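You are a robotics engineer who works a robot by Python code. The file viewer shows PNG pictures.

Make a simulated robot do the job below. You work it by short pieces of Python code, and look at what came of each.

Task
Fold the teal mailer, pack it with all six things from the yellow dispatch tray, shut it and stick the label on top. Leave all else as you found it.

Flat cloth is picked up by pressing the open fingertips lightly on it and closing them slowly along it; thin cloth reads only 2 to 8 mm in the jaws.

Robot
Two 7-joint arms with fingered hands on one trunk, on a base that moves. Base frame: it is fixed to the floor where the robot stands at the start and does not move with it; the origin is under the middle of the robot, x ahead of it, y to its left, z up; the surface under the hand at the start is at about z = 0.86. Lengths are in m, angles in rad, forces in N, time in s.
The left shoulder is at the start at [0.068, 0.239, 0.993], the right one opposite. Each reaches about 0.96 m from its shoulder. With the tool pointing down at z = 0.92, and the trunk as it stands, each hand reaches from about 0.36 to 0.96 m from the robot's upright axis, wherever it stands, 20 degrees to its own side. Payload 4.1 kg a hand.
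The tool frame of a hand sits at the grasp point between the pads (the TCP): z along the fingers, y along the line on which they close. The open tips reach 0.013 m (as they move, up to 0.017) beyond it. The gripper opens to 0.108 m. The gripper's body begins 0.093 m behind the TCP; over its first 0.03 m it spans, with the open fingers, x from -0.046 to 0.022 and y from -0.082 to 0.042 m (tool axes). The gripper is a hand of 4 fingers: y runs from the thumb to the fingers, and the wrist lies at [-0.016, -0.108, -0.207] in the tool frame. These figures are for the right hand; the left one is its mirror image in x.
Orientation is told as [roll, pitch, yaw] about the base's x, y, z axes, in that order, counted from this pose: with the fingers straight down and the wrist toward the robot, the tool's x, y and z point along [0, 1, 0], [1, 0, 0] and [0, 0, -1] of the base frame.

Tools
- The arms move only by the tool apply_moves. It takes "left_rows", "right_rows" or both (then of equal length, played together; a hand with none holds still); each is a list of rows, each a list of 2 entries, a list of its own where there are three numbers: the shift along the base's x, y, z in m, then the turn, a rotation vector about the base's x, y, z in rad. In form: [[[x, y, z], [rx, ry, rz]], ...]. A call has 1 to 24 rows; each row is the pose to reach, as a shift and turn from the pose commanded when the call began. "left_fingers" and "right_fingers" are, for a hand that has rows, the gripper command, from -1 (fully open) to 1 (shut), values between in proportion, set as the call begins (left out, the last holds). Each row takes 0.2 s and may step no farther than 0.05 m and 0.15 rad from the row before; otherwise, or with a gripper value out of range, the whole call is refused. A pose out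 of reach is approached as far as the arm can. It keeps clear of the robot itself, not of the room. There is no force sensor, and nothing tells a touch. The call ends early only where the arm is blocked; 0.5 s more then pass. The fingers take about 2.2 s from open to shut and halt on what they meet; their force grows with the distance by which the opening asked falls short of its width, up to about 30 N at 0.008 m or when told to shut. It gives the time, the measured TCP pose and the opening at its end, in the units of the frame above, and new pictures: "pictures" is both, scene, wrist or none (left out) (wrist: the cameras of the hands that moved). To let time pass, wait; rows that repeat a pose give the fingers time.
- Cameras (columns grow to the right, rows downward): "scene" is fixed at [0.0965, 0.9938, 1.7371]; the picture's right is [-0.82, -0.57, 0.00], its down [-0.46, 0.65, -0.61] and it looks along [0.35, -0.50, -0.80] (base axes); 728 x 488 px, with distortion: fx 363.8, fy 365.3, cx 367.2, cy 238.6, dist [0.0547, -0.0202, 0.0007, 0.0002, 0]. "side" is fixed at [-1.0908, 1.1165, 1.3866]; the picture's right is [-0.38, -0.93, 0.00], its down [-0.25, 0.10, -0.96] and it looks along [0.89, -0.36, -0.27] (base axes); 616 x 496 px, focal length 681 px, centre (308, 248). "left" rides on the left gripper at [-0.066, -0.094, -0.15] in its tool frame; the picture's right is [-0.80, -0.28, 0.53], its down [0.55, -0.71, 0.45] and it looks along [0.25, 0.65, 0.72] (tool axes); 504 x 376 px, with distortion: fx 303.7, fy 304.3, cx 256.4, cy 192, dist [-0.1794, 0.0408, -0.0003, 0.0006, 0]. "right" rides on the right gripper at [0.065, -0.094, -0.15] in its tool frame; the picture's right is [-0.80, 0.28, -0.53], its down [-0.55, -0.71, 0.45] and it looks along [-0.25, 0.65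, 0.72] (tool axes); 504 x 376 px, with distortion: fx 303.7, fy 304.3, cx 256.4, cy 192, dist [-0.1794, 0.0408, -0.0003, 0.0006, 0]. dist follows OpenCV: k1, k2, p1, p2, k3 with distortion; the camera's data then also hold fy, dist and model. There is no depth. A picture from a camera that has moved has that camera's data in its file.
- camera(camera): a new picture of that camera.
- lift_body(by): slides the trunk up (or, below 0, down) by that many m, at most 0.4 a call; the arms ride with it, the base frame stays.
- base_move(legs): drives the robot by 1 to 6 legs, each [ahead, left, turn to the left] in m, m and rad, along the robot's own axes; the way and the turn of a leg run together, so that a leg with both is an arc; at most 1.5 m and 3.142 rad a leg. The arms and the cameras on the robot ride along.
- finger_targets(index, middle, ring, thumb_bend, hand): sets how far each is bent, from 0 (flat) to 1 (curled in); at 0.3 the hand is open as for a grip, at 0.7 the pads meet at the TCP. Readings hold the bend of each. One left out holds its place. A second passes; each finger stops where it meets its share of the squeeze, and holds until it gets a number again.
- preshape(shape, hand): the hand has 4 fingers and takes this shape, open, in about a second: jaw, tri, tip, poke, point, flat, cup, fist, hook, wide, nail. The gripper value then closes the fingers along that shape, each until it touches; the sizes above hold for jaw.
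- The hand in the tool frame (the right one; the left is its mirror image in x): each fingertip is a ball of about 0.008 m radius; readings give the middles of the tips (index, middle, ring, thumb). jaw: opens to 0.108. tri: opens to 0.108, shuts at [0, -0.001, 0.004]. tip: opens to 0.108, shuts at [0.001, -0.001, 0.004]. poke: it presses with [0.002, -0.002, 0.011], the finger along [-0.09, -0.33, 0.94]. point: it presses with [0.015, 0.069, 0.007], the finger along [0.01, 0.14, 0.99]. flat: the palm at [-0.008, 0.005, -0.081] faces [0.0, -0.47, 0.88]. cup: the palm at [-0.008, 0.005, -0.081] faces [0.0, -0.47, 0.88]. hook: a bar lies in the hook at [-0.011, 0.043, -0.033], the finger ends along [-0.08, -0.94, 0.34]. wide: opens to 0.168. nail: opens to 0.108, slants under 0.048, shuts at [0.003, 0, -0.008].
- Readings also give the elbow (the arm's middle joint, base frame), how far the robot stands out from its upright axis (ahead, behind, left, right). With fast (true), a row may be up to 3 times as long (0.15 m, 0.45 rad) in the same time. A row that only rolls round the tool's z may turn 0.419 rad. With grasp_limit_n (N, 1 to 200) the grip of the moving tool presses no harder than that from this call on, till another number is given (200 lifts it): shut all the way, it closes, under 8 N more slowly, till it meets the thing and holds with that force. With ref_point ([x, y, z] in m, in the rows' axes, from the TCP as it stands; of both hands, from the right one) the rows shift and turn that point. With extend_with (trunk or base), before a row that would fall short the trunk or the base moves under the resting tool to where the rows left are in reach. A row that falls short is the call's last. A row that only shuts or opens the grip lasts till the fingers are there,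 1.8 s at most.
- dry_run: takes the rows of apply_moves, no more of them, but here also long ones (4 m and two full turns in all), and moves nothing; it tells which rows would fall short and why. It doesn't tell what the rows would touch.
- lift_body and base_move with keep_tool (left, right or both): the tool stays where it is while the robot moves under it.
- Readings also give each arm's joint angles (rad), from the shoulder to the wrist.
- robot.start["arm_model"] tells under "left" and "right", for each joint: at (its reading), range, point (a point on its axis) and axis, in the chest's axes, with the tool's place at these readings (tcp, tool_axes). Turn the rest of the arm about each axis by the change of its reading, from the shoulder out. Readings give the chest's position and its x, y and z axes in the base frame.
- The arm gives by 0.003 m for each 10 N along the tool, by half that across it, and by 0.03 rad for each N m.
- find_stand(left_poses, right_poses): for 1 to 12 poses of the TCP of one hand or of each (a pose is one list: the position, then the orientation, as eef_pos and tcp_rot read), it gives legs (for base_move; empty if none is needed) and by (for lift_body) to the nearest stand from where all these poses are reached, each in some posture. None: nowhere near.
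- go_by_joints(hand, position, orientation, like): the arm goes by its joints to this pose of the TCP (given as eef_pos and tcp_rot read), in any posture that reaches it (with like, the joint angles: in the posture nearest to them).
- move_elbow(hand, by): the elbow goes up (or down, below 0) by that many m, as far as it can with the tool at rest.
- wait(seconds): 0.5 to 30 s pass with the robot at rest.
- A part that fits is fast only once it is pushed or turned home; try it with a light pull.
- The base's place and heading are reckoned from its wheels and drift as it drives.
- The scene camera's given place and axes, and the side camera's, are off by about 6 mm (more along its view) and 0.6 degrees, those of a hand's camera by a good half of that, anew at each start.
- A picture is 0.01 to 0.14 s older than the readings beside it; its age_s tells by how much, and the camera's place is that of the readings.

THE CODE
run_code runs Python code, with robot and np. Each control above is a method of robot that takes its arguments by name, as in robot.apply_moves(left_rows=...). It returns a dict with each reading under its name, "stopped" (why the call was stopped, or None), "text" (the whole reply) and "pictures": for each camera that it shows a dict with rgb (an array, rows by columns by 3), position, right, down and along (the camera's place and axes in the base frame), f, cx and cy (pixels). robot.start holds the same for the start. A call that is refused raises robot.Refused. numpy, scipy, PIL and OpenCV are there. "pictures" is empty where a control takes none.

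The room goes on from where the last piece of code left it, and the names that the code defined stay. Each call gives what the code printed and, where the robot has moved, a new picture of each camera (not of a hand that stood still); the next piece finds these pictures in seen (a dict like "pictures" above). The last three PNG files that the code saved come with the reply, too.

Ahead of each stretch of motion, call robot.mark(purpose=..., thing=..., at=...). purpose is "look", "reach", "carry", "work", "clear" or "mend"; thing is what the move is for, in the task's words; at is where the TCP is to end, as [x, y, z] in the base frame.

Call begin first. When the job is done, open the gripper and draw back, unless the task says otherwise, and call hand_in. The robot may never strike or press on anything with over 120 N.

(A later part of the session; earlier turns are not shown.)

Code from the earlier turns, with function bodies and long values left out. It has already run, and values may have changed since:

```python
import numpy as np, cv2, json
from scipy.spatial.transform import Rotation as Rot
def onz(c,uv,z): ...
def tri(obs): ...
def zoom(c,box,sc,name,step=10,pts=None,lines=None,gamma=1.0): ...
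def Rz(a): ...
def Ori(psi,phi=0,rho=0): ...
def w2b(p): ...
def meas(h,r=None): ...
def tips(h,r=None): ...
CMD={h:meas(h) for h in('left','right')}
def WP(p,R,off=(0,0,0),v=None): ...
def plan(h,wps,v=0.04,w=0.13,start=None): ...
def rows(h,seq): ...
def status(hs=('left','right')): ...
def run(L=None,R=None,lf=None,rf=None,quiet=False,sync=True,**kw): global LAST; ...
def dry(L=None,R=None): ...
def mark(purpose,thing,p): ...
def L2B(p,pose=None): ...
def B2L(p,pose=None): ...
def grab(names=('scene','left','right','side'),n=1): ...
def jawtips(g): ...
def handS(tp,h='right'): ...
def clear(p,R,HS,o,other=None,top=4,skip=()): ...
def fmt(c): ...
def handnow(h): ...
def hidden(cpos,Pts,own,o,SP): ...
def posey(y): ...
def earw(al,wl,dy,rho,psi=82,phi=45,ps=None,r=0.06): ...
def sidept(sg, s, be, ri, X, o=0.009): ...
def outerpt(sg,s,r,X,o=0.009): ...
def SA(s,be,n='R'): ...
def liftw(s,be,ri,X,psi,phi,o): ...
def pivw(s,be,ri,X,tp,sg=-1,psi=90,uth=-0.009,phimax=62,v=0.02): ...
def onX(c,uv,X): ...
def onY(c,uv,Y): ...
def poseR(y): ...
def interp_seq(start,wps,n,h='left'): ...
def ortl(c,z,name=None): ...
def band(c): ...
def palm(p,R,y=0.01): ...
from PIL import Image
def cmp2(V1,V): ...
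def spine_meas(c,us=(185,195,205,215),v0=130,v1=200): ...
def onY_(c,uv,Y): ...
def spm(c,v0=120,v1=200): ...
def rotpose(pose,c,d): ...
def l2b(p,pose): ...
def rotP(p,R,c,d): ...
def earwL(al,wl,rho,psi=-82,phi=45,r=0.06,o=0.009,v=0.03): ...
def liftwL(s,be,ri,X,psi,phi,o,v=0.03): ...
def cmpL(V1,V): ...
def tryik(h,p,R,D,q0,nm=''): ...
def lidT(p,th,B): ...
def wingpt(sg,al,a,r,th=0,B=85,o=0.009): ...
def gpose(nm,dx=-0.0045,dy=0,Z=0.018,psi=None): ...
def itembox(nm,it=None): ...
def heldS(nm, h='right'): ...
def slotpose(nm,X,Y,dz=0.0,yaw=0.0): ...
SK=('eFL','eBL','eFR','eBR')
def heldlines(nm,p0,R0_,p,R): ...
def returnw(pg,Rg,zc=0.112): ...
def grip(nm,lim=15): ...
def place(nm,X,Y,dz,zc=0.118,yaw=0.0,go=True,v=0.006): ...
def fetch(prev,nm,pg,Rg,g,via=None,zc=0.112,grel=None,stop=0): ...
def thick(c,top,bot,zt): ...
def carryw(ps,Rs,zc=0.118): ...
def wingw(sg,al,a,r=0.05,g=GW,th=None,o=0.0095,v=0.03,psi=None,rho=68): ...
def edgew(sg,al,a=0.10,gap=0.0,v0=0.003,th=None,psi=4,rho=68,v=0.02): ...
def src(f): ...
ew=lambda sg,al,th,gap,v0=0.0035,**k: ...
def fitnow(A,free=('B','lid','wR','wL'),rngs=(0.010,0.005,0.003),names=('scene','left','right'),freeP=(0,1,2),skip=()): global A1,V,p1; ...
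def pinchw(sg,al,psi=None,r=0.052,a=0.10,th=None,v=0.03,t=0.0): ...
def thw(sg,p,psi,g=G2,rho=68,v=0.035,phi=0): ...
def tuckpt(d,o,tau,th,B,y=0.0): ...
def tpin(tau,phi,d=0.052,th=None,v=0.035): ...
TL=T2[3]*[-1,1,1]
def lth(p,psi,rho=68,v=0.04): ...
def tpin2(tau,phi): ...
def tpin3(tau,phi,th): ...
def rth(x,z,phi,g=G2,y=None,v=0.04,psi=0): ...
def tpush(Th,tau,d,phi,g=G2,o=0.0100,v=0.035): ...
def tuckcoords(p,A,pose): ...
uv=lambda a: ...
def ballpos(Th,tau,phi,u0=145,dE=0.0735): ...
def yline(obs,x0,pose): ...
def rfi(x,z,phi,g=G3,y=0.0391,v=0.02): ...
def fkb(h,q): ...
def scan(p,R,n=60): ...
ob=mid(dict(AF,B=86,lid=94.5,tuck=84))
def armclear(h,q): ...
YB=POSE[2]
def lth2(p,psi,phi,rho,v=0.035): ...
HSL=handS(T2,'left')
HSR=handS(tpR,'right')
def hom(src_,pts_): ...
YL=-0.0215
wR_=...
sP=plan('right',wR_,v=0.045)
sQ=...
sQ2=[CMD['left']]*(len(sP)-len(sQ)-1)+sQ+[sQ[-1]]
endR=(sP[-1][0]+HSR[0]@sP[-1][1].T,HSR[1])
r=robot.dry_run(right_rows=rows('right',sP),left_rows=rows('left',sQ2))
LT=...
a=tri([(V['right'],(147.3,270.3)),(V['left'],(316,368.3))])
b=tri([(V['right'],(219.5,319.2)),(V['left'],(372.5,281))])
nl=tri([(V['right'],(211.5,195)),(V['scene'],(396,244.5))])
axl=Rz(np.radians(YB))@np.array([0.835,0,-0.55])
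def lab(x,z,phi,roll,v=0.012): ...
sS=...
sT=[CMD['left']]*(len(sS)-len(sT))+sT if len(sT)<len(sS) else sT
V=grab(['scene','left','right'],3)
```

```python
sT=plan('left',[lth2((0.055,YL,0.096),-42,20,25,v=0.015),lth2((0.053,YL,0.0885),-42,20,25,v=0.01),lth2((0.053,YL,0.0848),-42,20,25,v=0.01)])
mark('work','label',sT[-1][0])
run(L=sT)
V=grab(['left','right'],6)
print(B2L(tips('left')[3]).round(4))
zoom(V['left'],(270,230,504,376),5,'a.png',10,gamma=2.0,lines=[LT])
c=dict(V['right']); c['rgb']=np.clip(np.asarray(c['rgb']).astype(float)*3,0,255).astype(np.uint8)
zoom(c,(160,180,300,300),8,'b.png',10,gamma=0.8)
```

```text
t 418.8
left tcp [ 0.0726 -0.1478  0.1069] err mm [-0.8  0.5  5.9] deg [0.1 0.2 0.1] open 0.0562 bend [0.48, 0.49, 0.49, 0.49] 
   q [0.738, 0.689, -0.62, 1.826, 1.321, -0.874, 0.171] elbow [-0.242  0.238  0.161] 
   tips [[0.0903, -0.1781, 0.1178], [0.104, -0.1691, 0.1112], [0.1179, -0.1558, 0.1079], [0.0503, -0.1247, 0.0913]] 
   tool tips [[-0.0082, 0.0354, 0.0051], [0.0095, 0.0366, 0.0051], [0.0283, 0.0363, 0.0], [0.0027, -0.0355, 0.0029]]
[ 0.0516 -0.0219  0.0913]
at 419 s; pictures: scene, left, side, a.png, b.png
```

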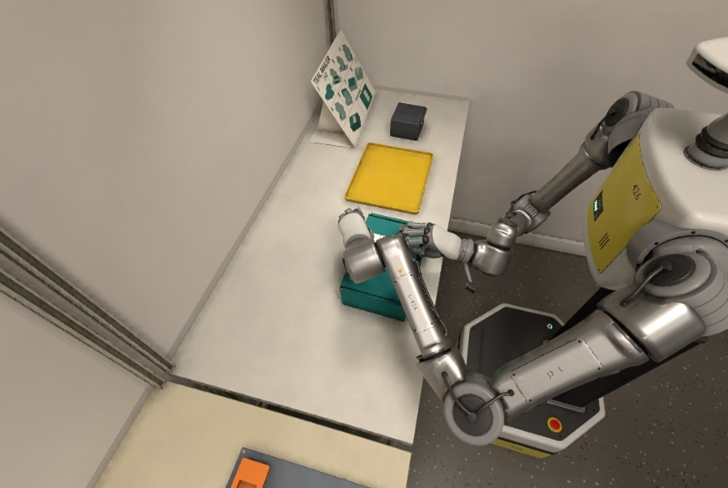

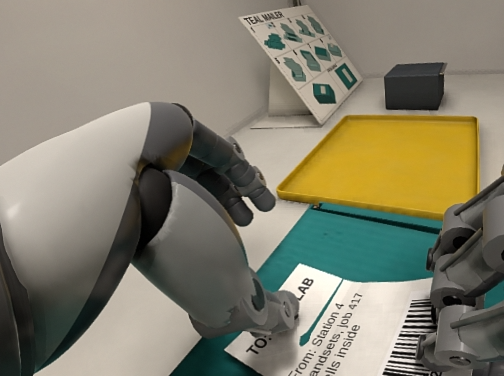

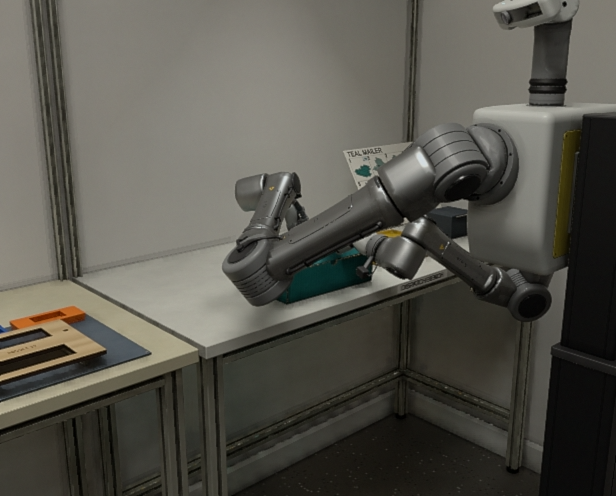

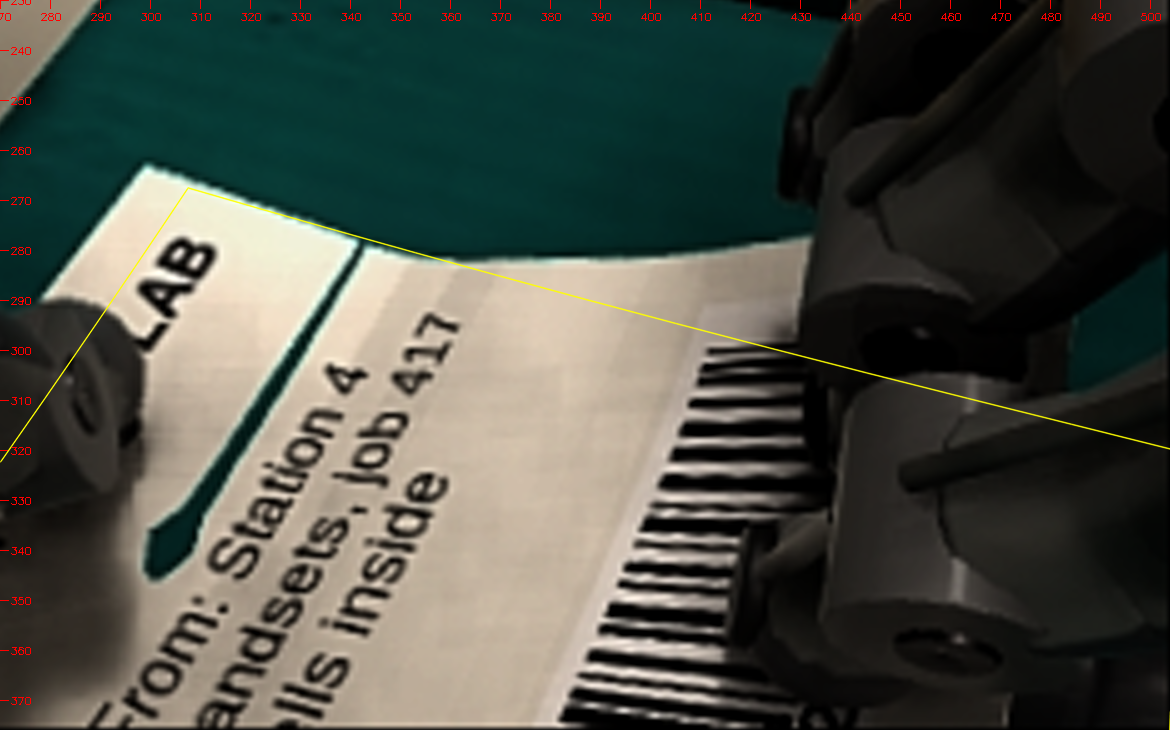

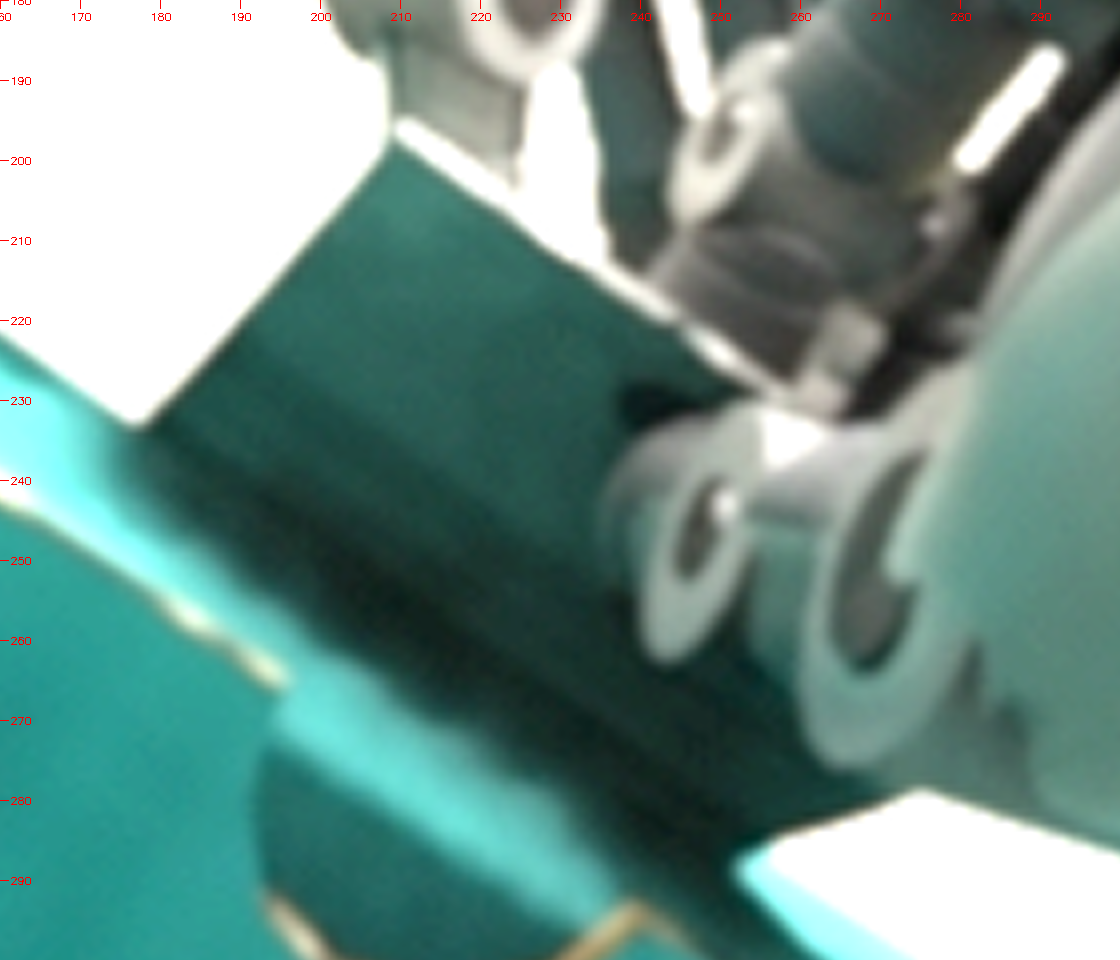

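```python
pe=L2B((-0.10,-0.05,0.125))
mark('clear','label',pe)
LAST=robot.finger_targets(index=0.58,middle=0.58,hand='right'); print(LAST['stopped'],LAST['right_bend'])
sS=plan('right',[lab(-0.045,0.1045,61,-4,v=0.013),lab(-0.062,0.106,60,-3,v=0.018),WP(L2B((-0.085,-0.035,0.116)),Ori(YB+2,58),v=0.03)]); print(len(sS))
sT=plan('left',[lth2((0.053,YL,0.0875),-42,20,25,v=0.01)])
run(L=sT,R=sS,sync=False)
V=grab(['left','right'],4)
zoom(V['left'],(200,180,504,376),3.8,'a.png',10,gamma=1.0,lines=[LT])
zoom(V['right'],(60,150,380,376),3.5,'b.png',10,gamma=0.7)
```

```text
None [0.59, 0.57, 0.61, 0.77]
3
t 421.7
left tcp [ 0.0742 -0.1494  0.1073] err mm [ 0.8 -1.2  3.6] deg [0.2 0.2 0.2] open 0.0587 bend [0.48, 0.49, 0.49, 0.48] 
   q [0.742, 0.689, -0.62, 1.824, 1.323, -0.878, 0.173] elbow [-0.243  0.239  0.164] 
   tips [[0.0919, -0.1797, 0.1181], [0.1056, -0.1706, 0.1115], [0.1195, -0.1574, 0.1083], [0.0512, -0.1248, 0.0917]] 
   tool tips [[-0.0082, 0.0354, 0.0051], [0.0095, 0.0366, 0.0051], [0.0283, 0.0363, 0.0], [0.0031, -0.0369, 0.0022]]
right tcp [-0.0862 -0.1323  0.1174] err mm [0.4 0.7 1.4] deg [-0.2  0.  -0.1] open 0.0033 bend [0.62, 0.57, 0.61, 0.76] 
   q [0.195, 0.084, -0.979, 2.299, 2.025, 1.253, -2.325] elbow [-0.428 -0.441 -0.016] 
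   tips [[-0.0745, -0.1249, 0.1334], [-0.0696, -0.141, 0.1369], [-0.0747, -0.1604, 0.1345], [-0.0854, -0.1303, 0.1218]] 
   tool tips [[0.0074, 0.0198, 0.0015], [-0.0087, 0.0254, 0.0038], [-0.0281, 0.0206, 0.0008], [0.002, 0.0042, -0.0016]]
at 422 s; pictures: scene, right, side, a.png, b.png
```

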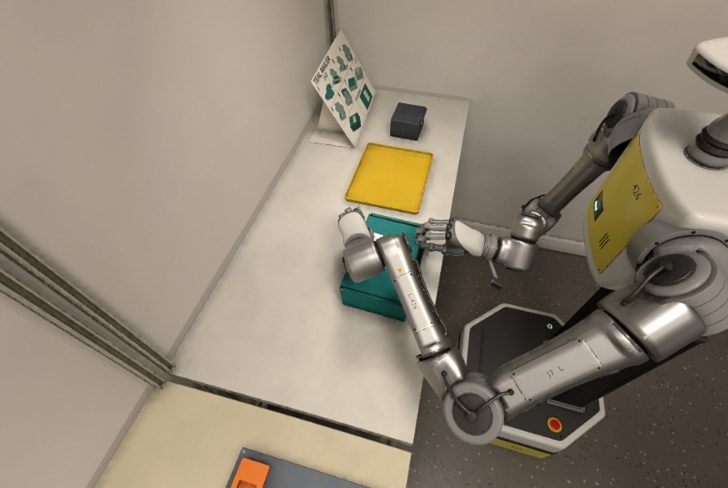

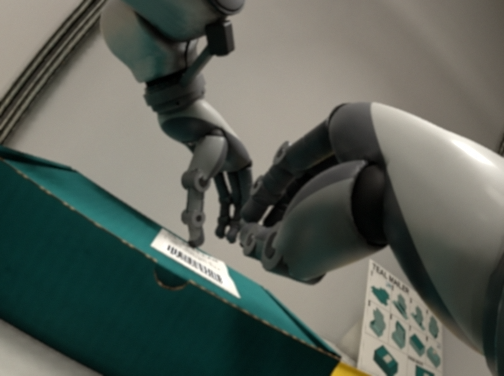

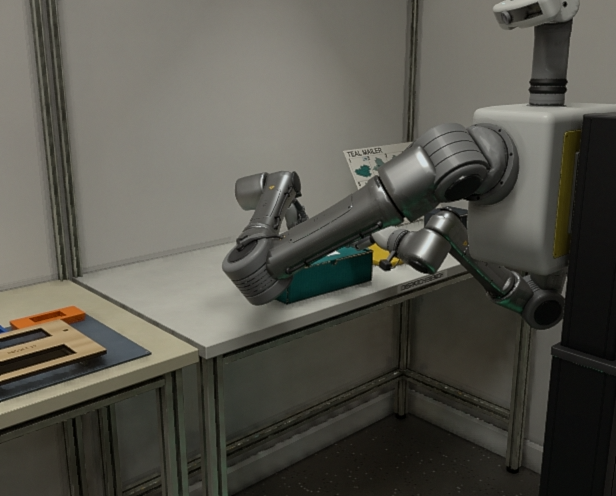

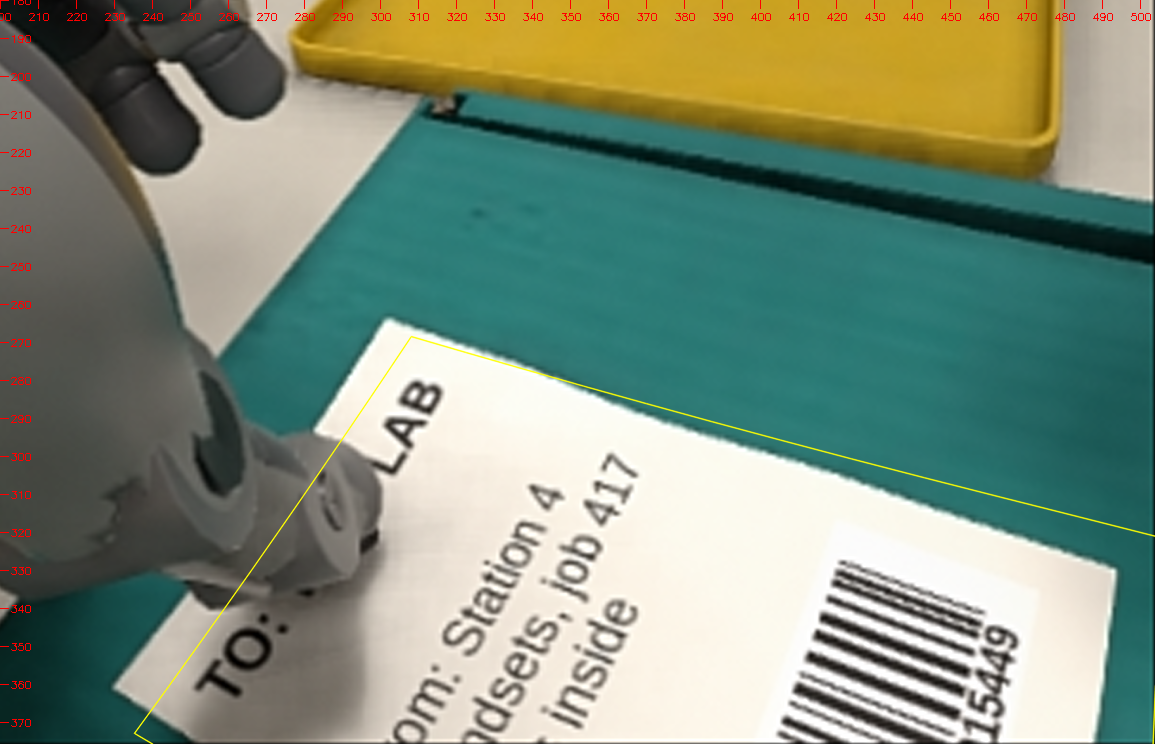

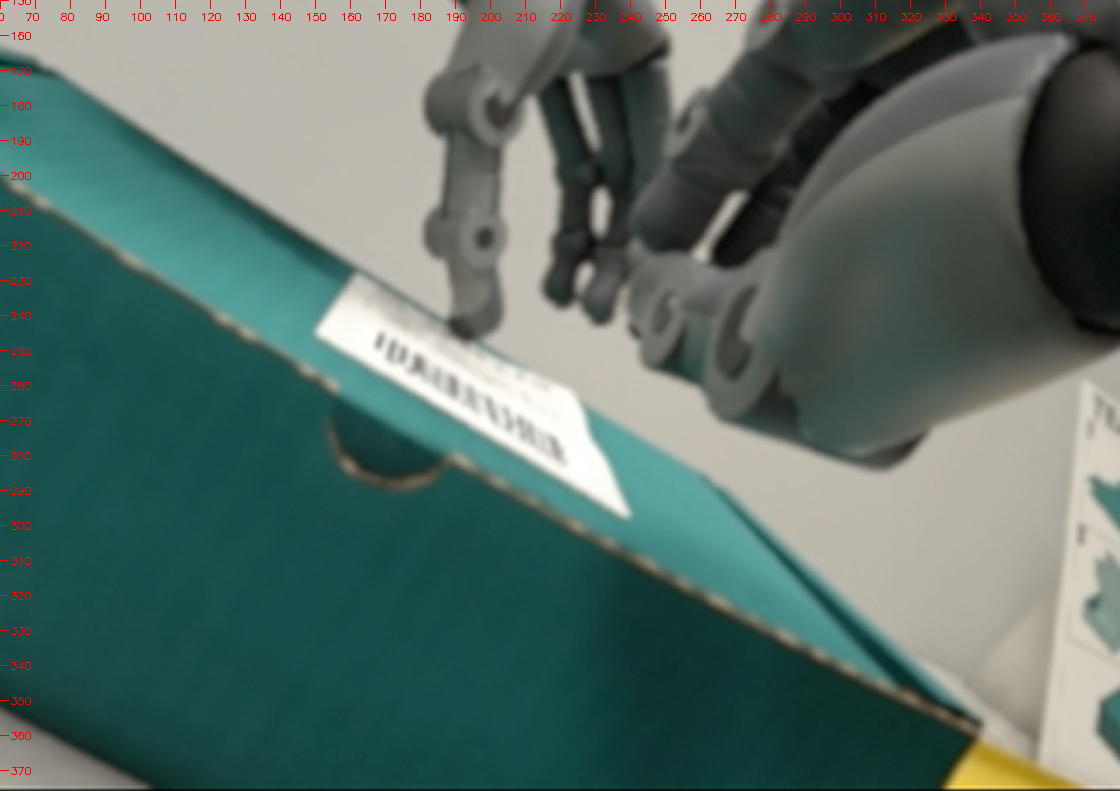

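```python
def lt(x,z,v=0.03): return lth2((x,YL,z),-42,20,25,v=v)
sR=plan('right',[WP((-0.078,-0.165,0.150),Ori(0,62),v=0.046),WP((-0.05,-0.24,0.168),Ori(0,67),v=0.046),WP((-0.005,-0.33,0.168),Ori(0,68),v=0.046),WP((0.012,-0.42,0.155),Ori(0,68),v=0.046)]); print(len(sR))
s1=plan('left',[lt(0.050,0.099),lt(0.030,0.103),lt(0.012,0.099),lt(0.0105,0.091),lt(0.0105,0.0862)])
s2=plan('left',[lt(0.008,0.098),lt(-0.010,0.102),lt(-0.026,0.098),lt(-0.028,0.090),lt(-0.028,0.0852)],start=s1[-1])
HSo=handS(jawtips(-1),'right')
print([fmt(clear(p,R,HSo,ob,top=1,skip=SK)) for p,R in sR])
r=robot.dry_run(right_rows=rows('right',sR)); print(r['text'][:200])
if 'every row is in reach' in r['text']:
    mark('work','label',s2[-1][0])
    run(L=s1,R=sR[:5],rf=-1,sync=False,grasp_limit_n=200)
    print(B2L(tips('left')[3]).round(4))
    run(L=s2,R=sR[5:],sync=False)
    print(B2L(tips('left')[3]).round(4))
    V=grab(['left','right'],4)
    zoom(V['left'],(100,150,504,376),2.8,'a.png',20,gamma=1.0,lines=[LT])
```

```text
10
['F/thT:11', 'F/thT:12', 'F/thT:16', 'sR/thT:26', 'sR/thT:46', 'sR/thD:72', 'tray/thT:75', 'tray/thT:71', 'tray/thT:67', 'tray/thT:62']
every row is in reach
right fingertips at the last pose, as now bent (base frame): [[0.504, 0.229, 1.034], [0.513, 0.214, 1.037], [0.514, 0.195, 1.034], [0.497, 0.221, 1.019]]
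t 424.0
left tcp [ 0.0305 -0.1471  0.1058] err mm [-0.4 -0.3  3.4] deg [0.1 0.3 0.2] open 0.0562 bend [0.48, 0.49, 0.49, 0.49] 
   q [0.66, 0.73, -0.616, 1.981, 1.243, -0.874, 0.269] elbow [-0.27   0.258  0.149] 
   tips [[0.0483, -0.1773, 0.1167], [0.062, -0.1683, 0.11], [0.0759, -0.155, 0.1067], [0.0096, -0.1242, 0.0899]] 
   tool tips [[-0.0082, 0.0354, 0.0051], [0.0095, 0.0366, 0.0051], [0.0283, 0.0363, 0.0], [0.0038, -0.0345, 0.0032]]
right tcp [-0.0323 -0.273   0.167 ] err mm [ 2.7 -3.  -1. ] deg [-0.1 -0.2 -0.1] open 0.1058 bend [0.3, 0.3, 0.3, 0.3] 
   q [0.23, 0.447, -0.723, 2.463, 2.217, 1.119, -2.182] elbow [-0.403 -0.578  0.02 ] 
   tips [[-0.0057, -0.2646, 0.2198], [-0.0034, -0.2815, 0.2213], [-0.0084, -0.3009, 0.2242], [-0.0534, -0.2792, 0.11]] 
   tool tips [[0.0084, 0.059, 0.0044], [-0.0085, 0.0612, 0.006], [-0.0279, 0.062, 0.0003], [-0.0061, -0.0607, 0.0023]]
[ 0.0109 -0.0228  0.0899]
t 426.1
left tcp [-0.0093 -0.1446  0.1044] err mm [-1.7  0.8  3. ] deg [0.4 0.2 0.2] open 0.0563 bend [0.48, 0.49, 0.49, 0.49] 
   q [0.586, 0.761, -0.611, 2.108, 1.168, -0.88, 0.346] elbow [-0.296  0.272  0.14 ] 
   tips [[0.0084, -0.1749, 0.1151], [0.0222, -0.1659, 0.1085], [0.0361, -0.1526, 0.1054], [-0.0301, -0.1216, 0.0886]] 
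   tool tips [[-0.0082, 0.0354, 0.0051], [0.0095, 0.0366, 0.0051], [0.0283, 0.0363, 0.0], [0.0038, -0.0345, 0.0032]]
right tcp [ 0.0108 -0.4193  0.1542] err mm [-1.2  0.7 -0.8] deg [-0.   0.  -0.1] open 0.1058 bend [0.3, 0.3, 0.3, 0.3] 
   q [0.134, 0.794, -0.45, 2.396, 2.381, 0.911, -1.864] elbow [-0.438 -0.699  0.088] 
   tips [[0.037, -0.4109, 0.2072], [0.0393, -0.4278, 0.2087], [0.0343, -0.4472, 0.2116], [-0.0099, -0.4254, 0.0971]] 
   tool tips [[0.0084, 0.059, 0.0044], [-0.0085, 0.0612, 0.006], [-0.0279, 0.062, 0.0003], [-0.0061, -0.0607, 0.0023]]
[-0.0289 -0.0217  0.0886]
at 426 s; pictures: scene, right, left, side, a.png
```

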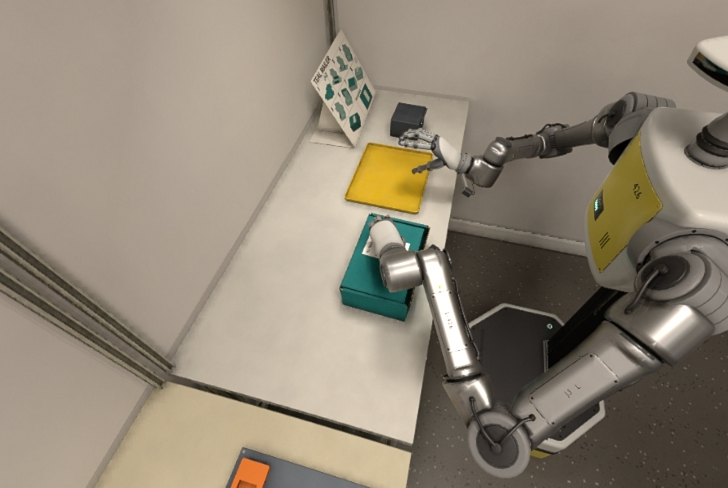

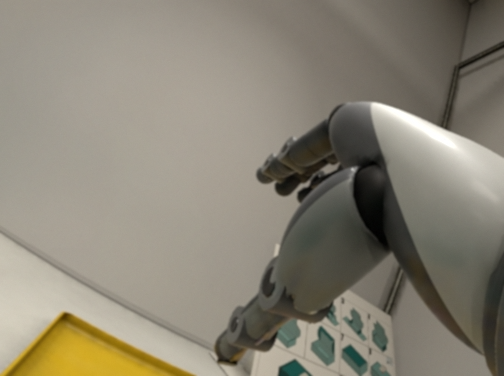

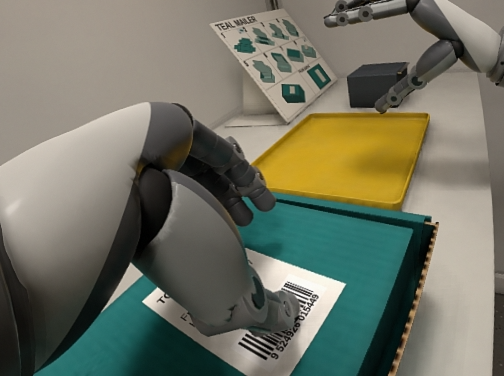

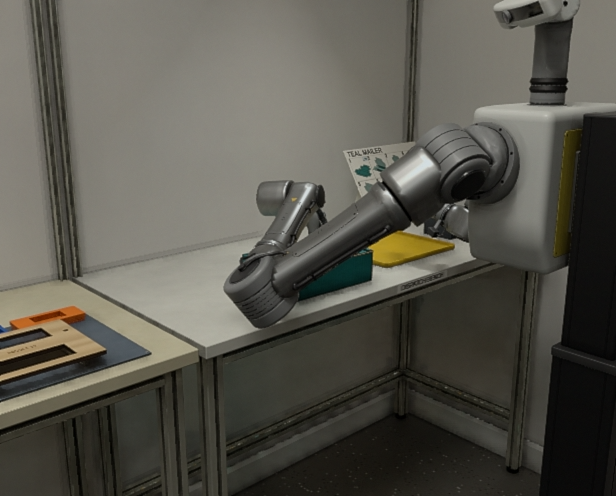

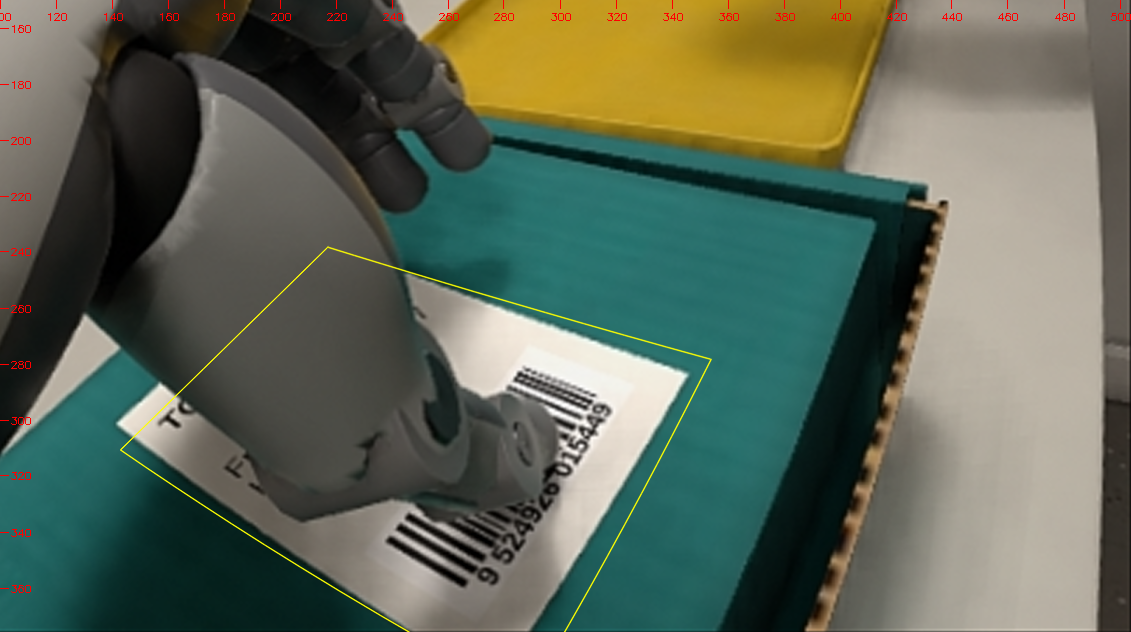

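```python
try:
    status()
except Exception as e:
    print(e)
```

```text
left tcp [-0.0093 -0.1446  0.1044] err mm [-1.7  0.8  3. ] deg [0.4 0.2 0.2] open 0.0563 bend [0.48, 0.49, 0.49, 0.49] 
   q [0.586, 0.761, -0.611, 2.108, 1.168, -0.88, 0.346] elbow [-0.296  0.272  0.14 ] 
   tips [[0.0084, -0.1749, 0.1151], [0.0222, -0.1659, 0.1085], [0.0361, -0.1526, 0.1054], [-0.0301, -0.1216, 0.0886]] 
   tool tips [[-0.0082, 0.0354, 0.0051], [0.0095, 0.0366, 0.0051], [0.0283, 0.0363, 0.0], [0.0038, -0.0345, 0.0032]]
right tcp [ 0.0108 -0.4193  0.1542] err mm [-1.2  0.7 -0.8] deg [-0.   0.  -0.1] open 0.1058 bend [0.3, 0.3, 0.3, 0.3] 
   q [0.134, 0.794, -0.45, 2.396, 2.381, 0.911, -1.864] elbow [-0.438 -0.699  0.088] 
   tips [[0.037, -0.4109, 0.2072], [0.0393, -0.4278, 0.2087], [0.0343, -0.4472, 0.2116], [-0.0099, -0.4254, 0.0971]] 
   tool tips [[0.0084, 0.059, 0.0044], [-0.0085, 0.0612, 0.006], [-0.0279, 0.062, 0.0003], [-0.0061, -0.0607, 0.0023]]
at 426 s; pictures: none, as the robot has not moved
```

```python
print('scene cam bench',w2b(np.array([0.0965,0.9938,1.7371])).round(3),'side',w2b(np.array([-1.0908,1.1165,1.3866])).round(3))
print(YL,TL,CMD['left'][0])
s1=plan('left',[lt(-0.029,0.100,v=0.012),lt(-0.029,0.130,v=0.025)])
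print(len(s1)); dry(L=s1)
s2=plan('left',[lth2((-0.05,0.10,0.19),-35,25,15,v=0.04),lth2((-0.07,0.25,0.20),-25,30,5,v=0.04)],start=s1[-1])
print(len(s2)); dry(L=s1+s2)
for p,R in s2[::2]+[s2[-1]]:
    wr=p+R@np.array([0.016,-0.108,-0.207]); print(p.round(3),wr.round(3),np.linalg.norm(wr-np.array([-0.527,0.039,0.35])).round(3))
```

```text
scene cam bench [-0.097  0.446  0.877] side [-1.17   0.969  0.527]
-0.0215 [ 0.0037 -0.0358  0.0029] [-0.0075 -0.1454  0.1014]
4
every row is in reach
left fingertips at the last pose, as now bent (base frame): [[0.411, 0.445, 1.018], [0.42, 0.46, 1.011], [0.428, 0.476, 1.007], [0.355, 0.483, 0.991]]
8
every row is in reach
left fingertips at the last pose, as now bent (base frame): [[0.292, 0.709, 1.095], [0.295, 0.727, 1.095], [0.296, 0.746, 1.097], [0.232, 0.728, 1.06]]
[-0.012 -0.114  0.162] [-0.073  0.068  0.296] 0.458
[-0.02  -0.051  0.193] [-0.109  0.119  0.326] 0.426
[-0.027  0.019  0.212] [-0.145  0.173  0.342] 0.405
[-0.034  0.096  0.218] [-0.18   0.228  0.344] 0.395
[-0.037  0.135  0.221] [-0.196  0.254  0.344] 0.395
at 426 s; pictures: scene, side
```

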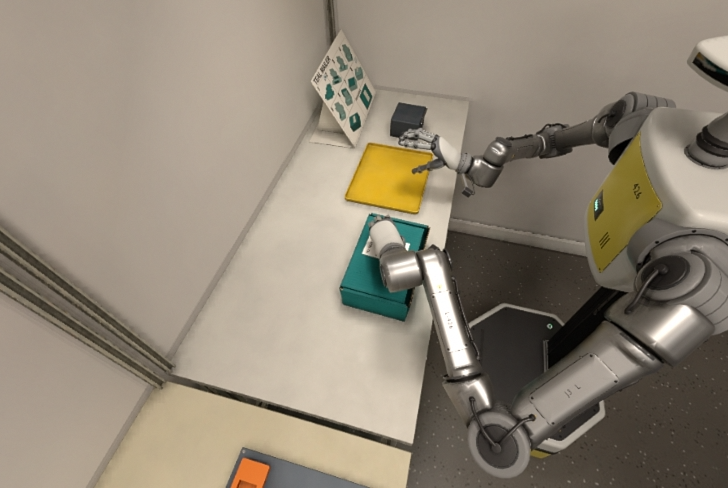

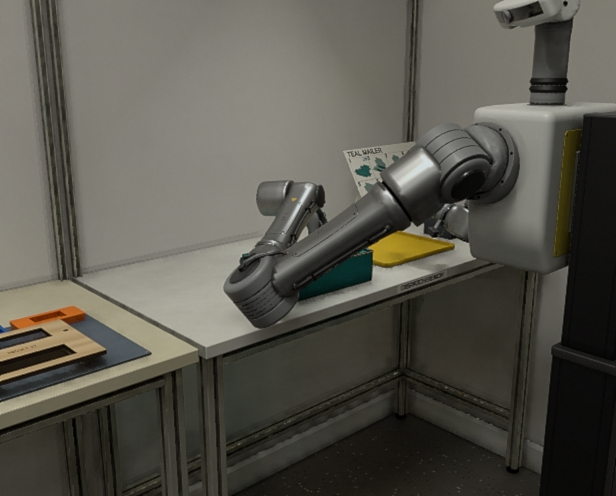

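```python
mark('clear','label',s2[-1][0])
run(L=s1)
C=grab(('left',),2)
zoom(C['left'],(0,0,504,376),2,'l.png',step=50)
```

```text
t 427.9
left tcp [-0.0105 -0.1456  0.1476] err mm [-1.9 -0.2  1.4] deg [-0.   0.1  0.1] open 0.0573 bend [0.48, 0.49, 0.49, 0.49] 
   q [0.634, 0.785, -0.576, 2.159, 1.192, -0.922, 0.417] elbow [-0.281  0.278  0.16 ] 
   tips [[0.0072, -0.1758, 0.1586], [0.0209, -0.1668, 0.1519], [0.0348, -0.1536, 0.1487], [-0.0323, -0.1209, 0.1316]] 
   tool tips [[-0.0082, 0.0354, 0.0051], [0.0095, 0.0366, 0.0051], [0.0283, 0.0363, 0.0], [0.0041, -0.0363, 0.0023]]
at 428 s; pictures: scene, left, side, l.png
```

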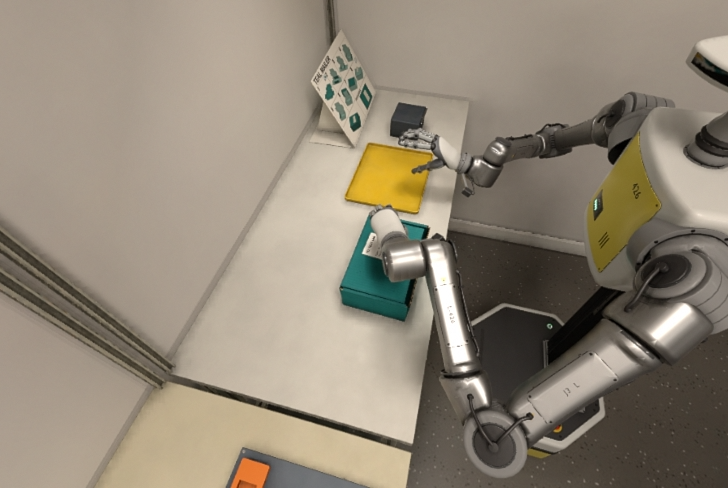

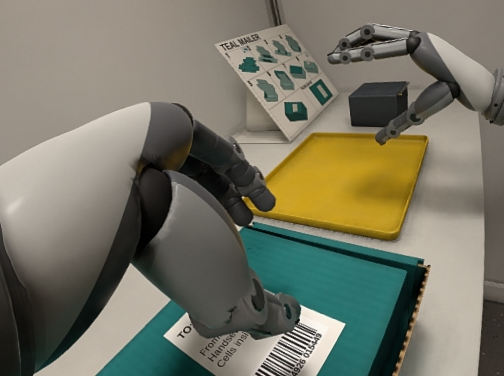

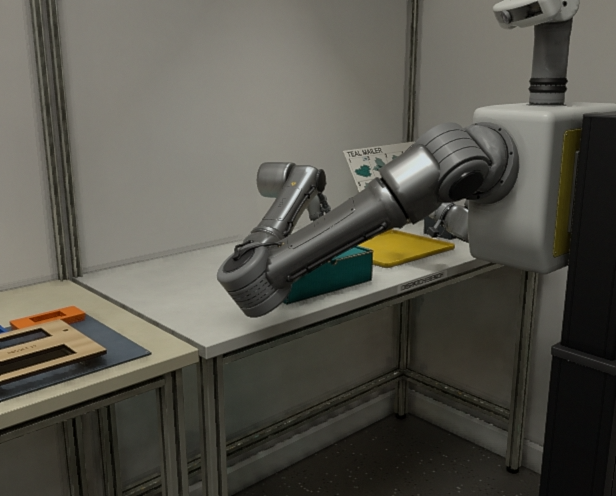

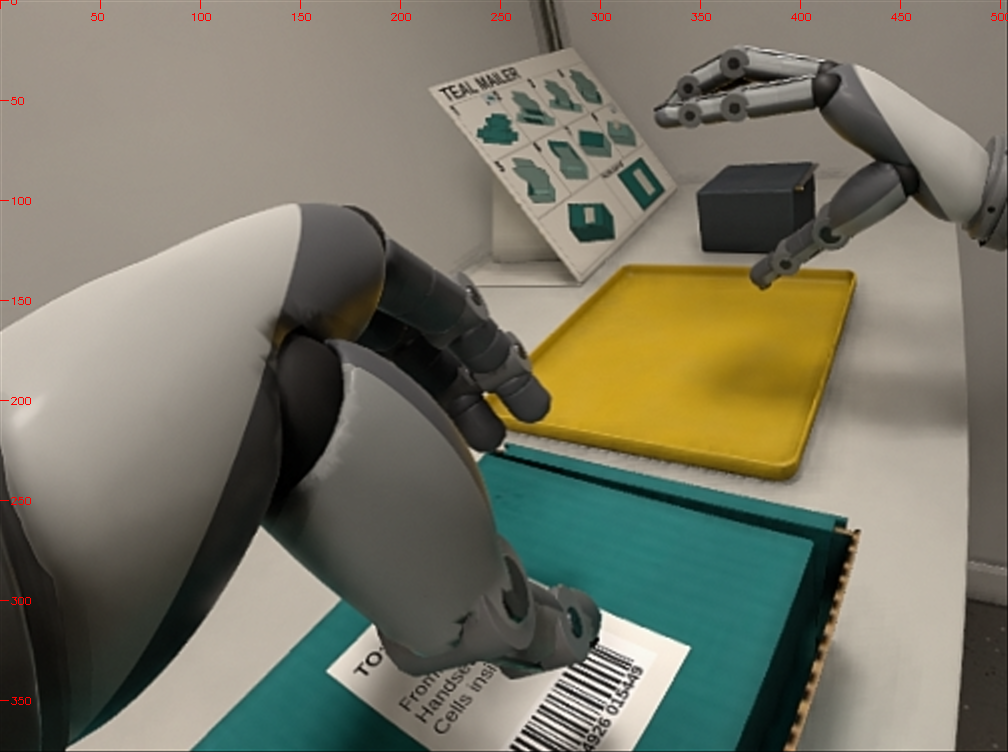

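```python
run(L=s2,lf=-1)
C=grab(('scene','left','side','right'),4)
zoom(C['scene'],(325,195,445,335),7,'s.png',step=10)
zoom(C['left'],(0,0,504,376),2,'l.png',step=50)
zoom(C['side'],(250,215,400,320),7,'d.png',step=10,gamma=0.7)
```

```text
t 430.6
left tcp [-0.0359  0.1311  0.22  ] err mm [ 1.2 -3.7 -0.7] deg [0.1 0.2 0.3] open 0.1059 bend [0.3, 0.3, 0.3, 0.3] 
   q [0.028, 1.222, 0.068, 2.386, 1.065, -0.756, 0.421] elbow [-0.483  0.404  0.23 ] 
   tips [[0.0082, 0.0976, 0.2477], [0.019, 0.1143, 0.2462], [0.0258, 0.1317, 0.2485], [-0.0789, 0.1603, 0.1875]] 
   tool tips [[-0.0098, 0.061, 0.0039], [0.01, 0.0621, 0.0045], [0.0283, 0.0617, 0.0], [0.0069, -0.0609, 0.002]]
at 431 s; pictures: scene, left, side, s.png, l.png, d.png
```

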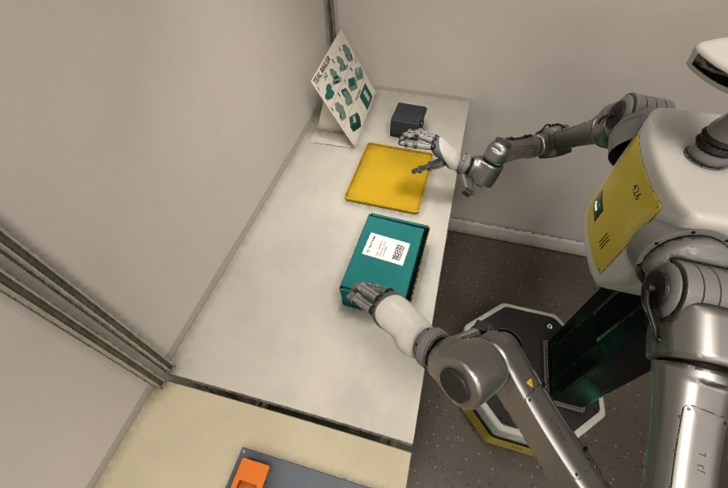

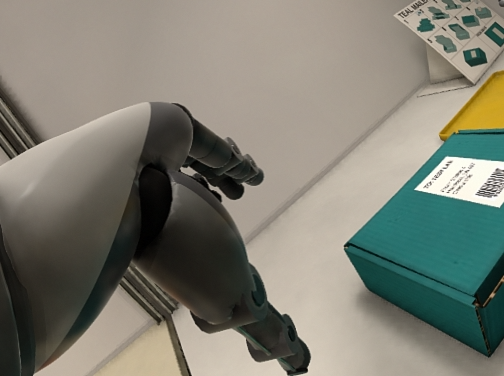

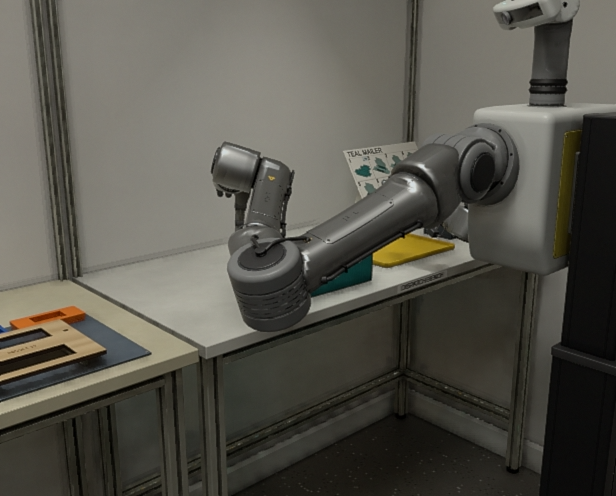

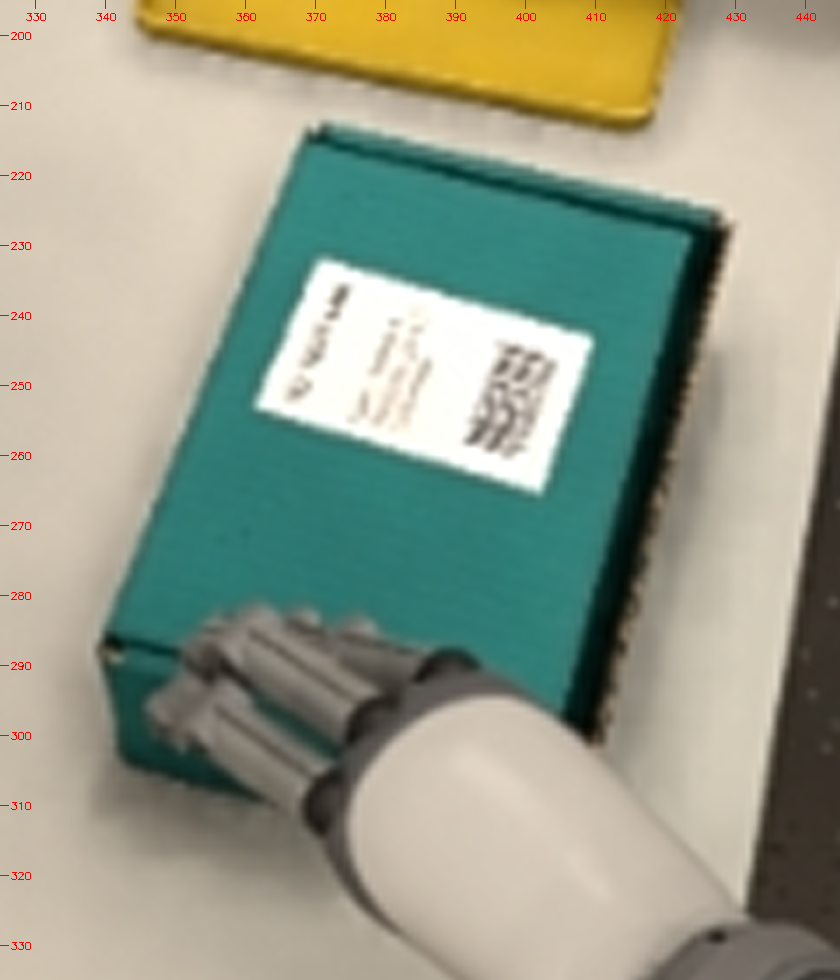

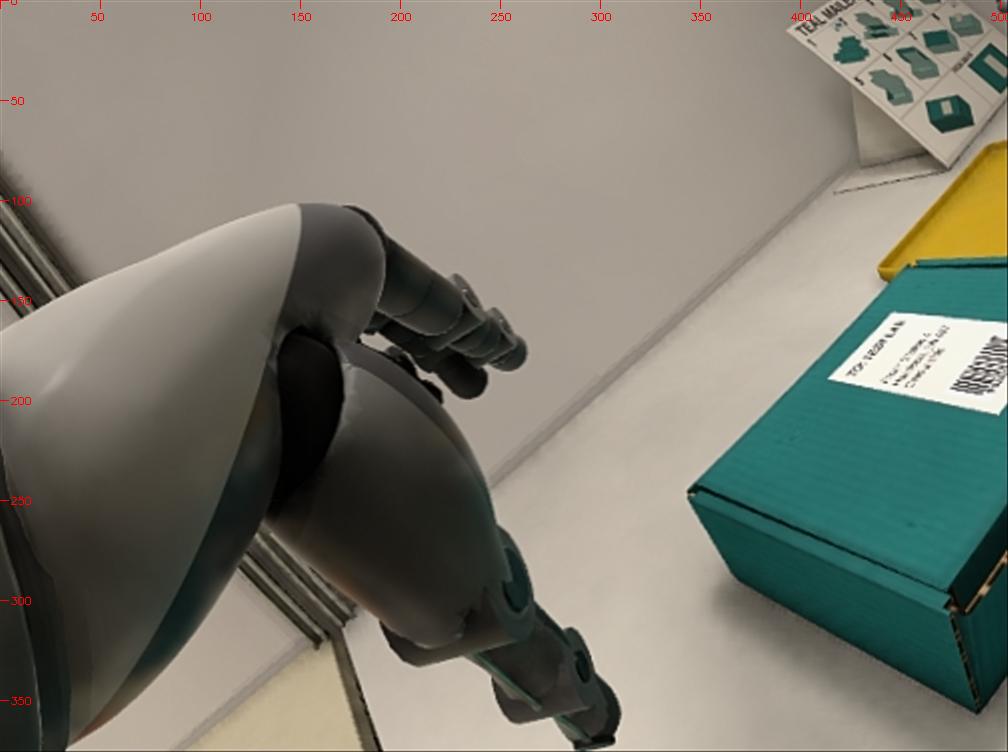

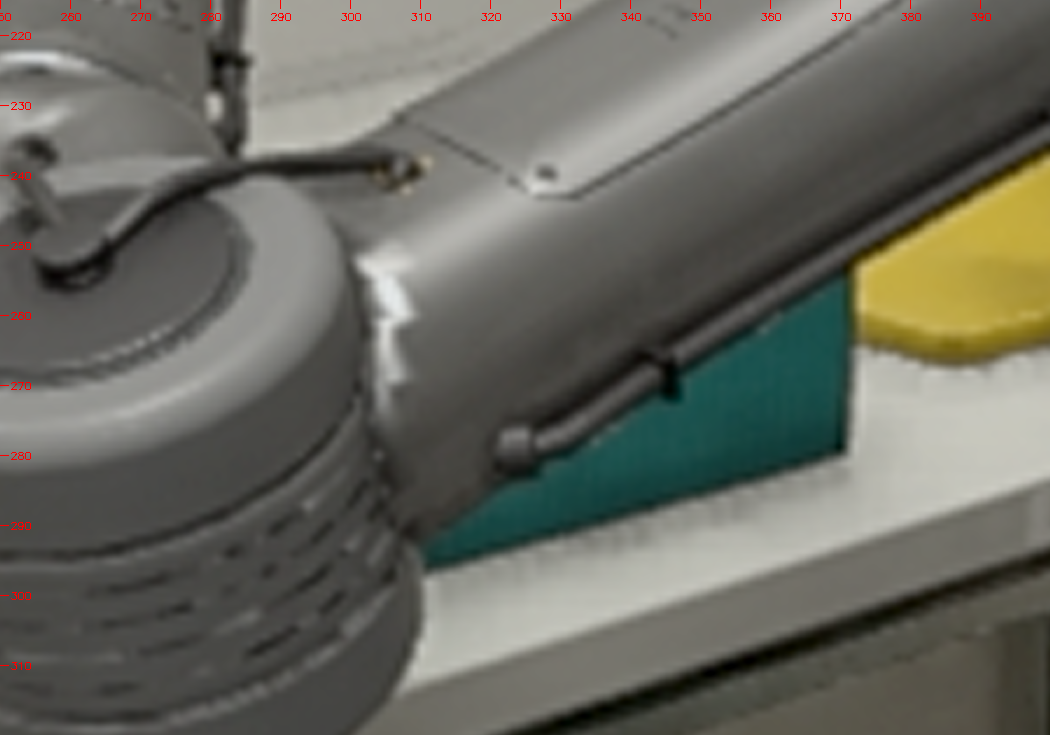

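```python
LAST=robot.wait(seconds=4)
D=grab(('scene','left'),4)
for k in D:
    d=np.abs(np.asarray(D[k]['rgb'],float)-np.asarray(C[k]['rgb'],float)).mean(2)
    print(k,'mean diff',d.mean().round(2),'px>25',(d>25).sum())
a=zoom(D['left'],(330,90,504,370),3.5,None,step=20,lines=[LT])
Image.fromarray(a).save('l.png')
s0=np.asarray(robot.start['pictures']['scene']['rgb']) if 'pictures' in robot.start else np.asarray(robot.start['scene']['rgb'])
s1_=np.asarray(D['scene']['rgb']).astype(np.uint8)
im=np.concatenate([s0[10:488,200:500],s1_[10:488,200:500]],1)
Image.fromarray(cv2.resize(im,None,fx=2,fy=2,interpolation=cv2.INTER_CUBIC)).save('cmp.png')
```

```text
scene mean diff 0.79 px>25 226
left mean diff 0.99 px>25 293
at 435 s; pictures: scene, side, l.png, cmp.png
```

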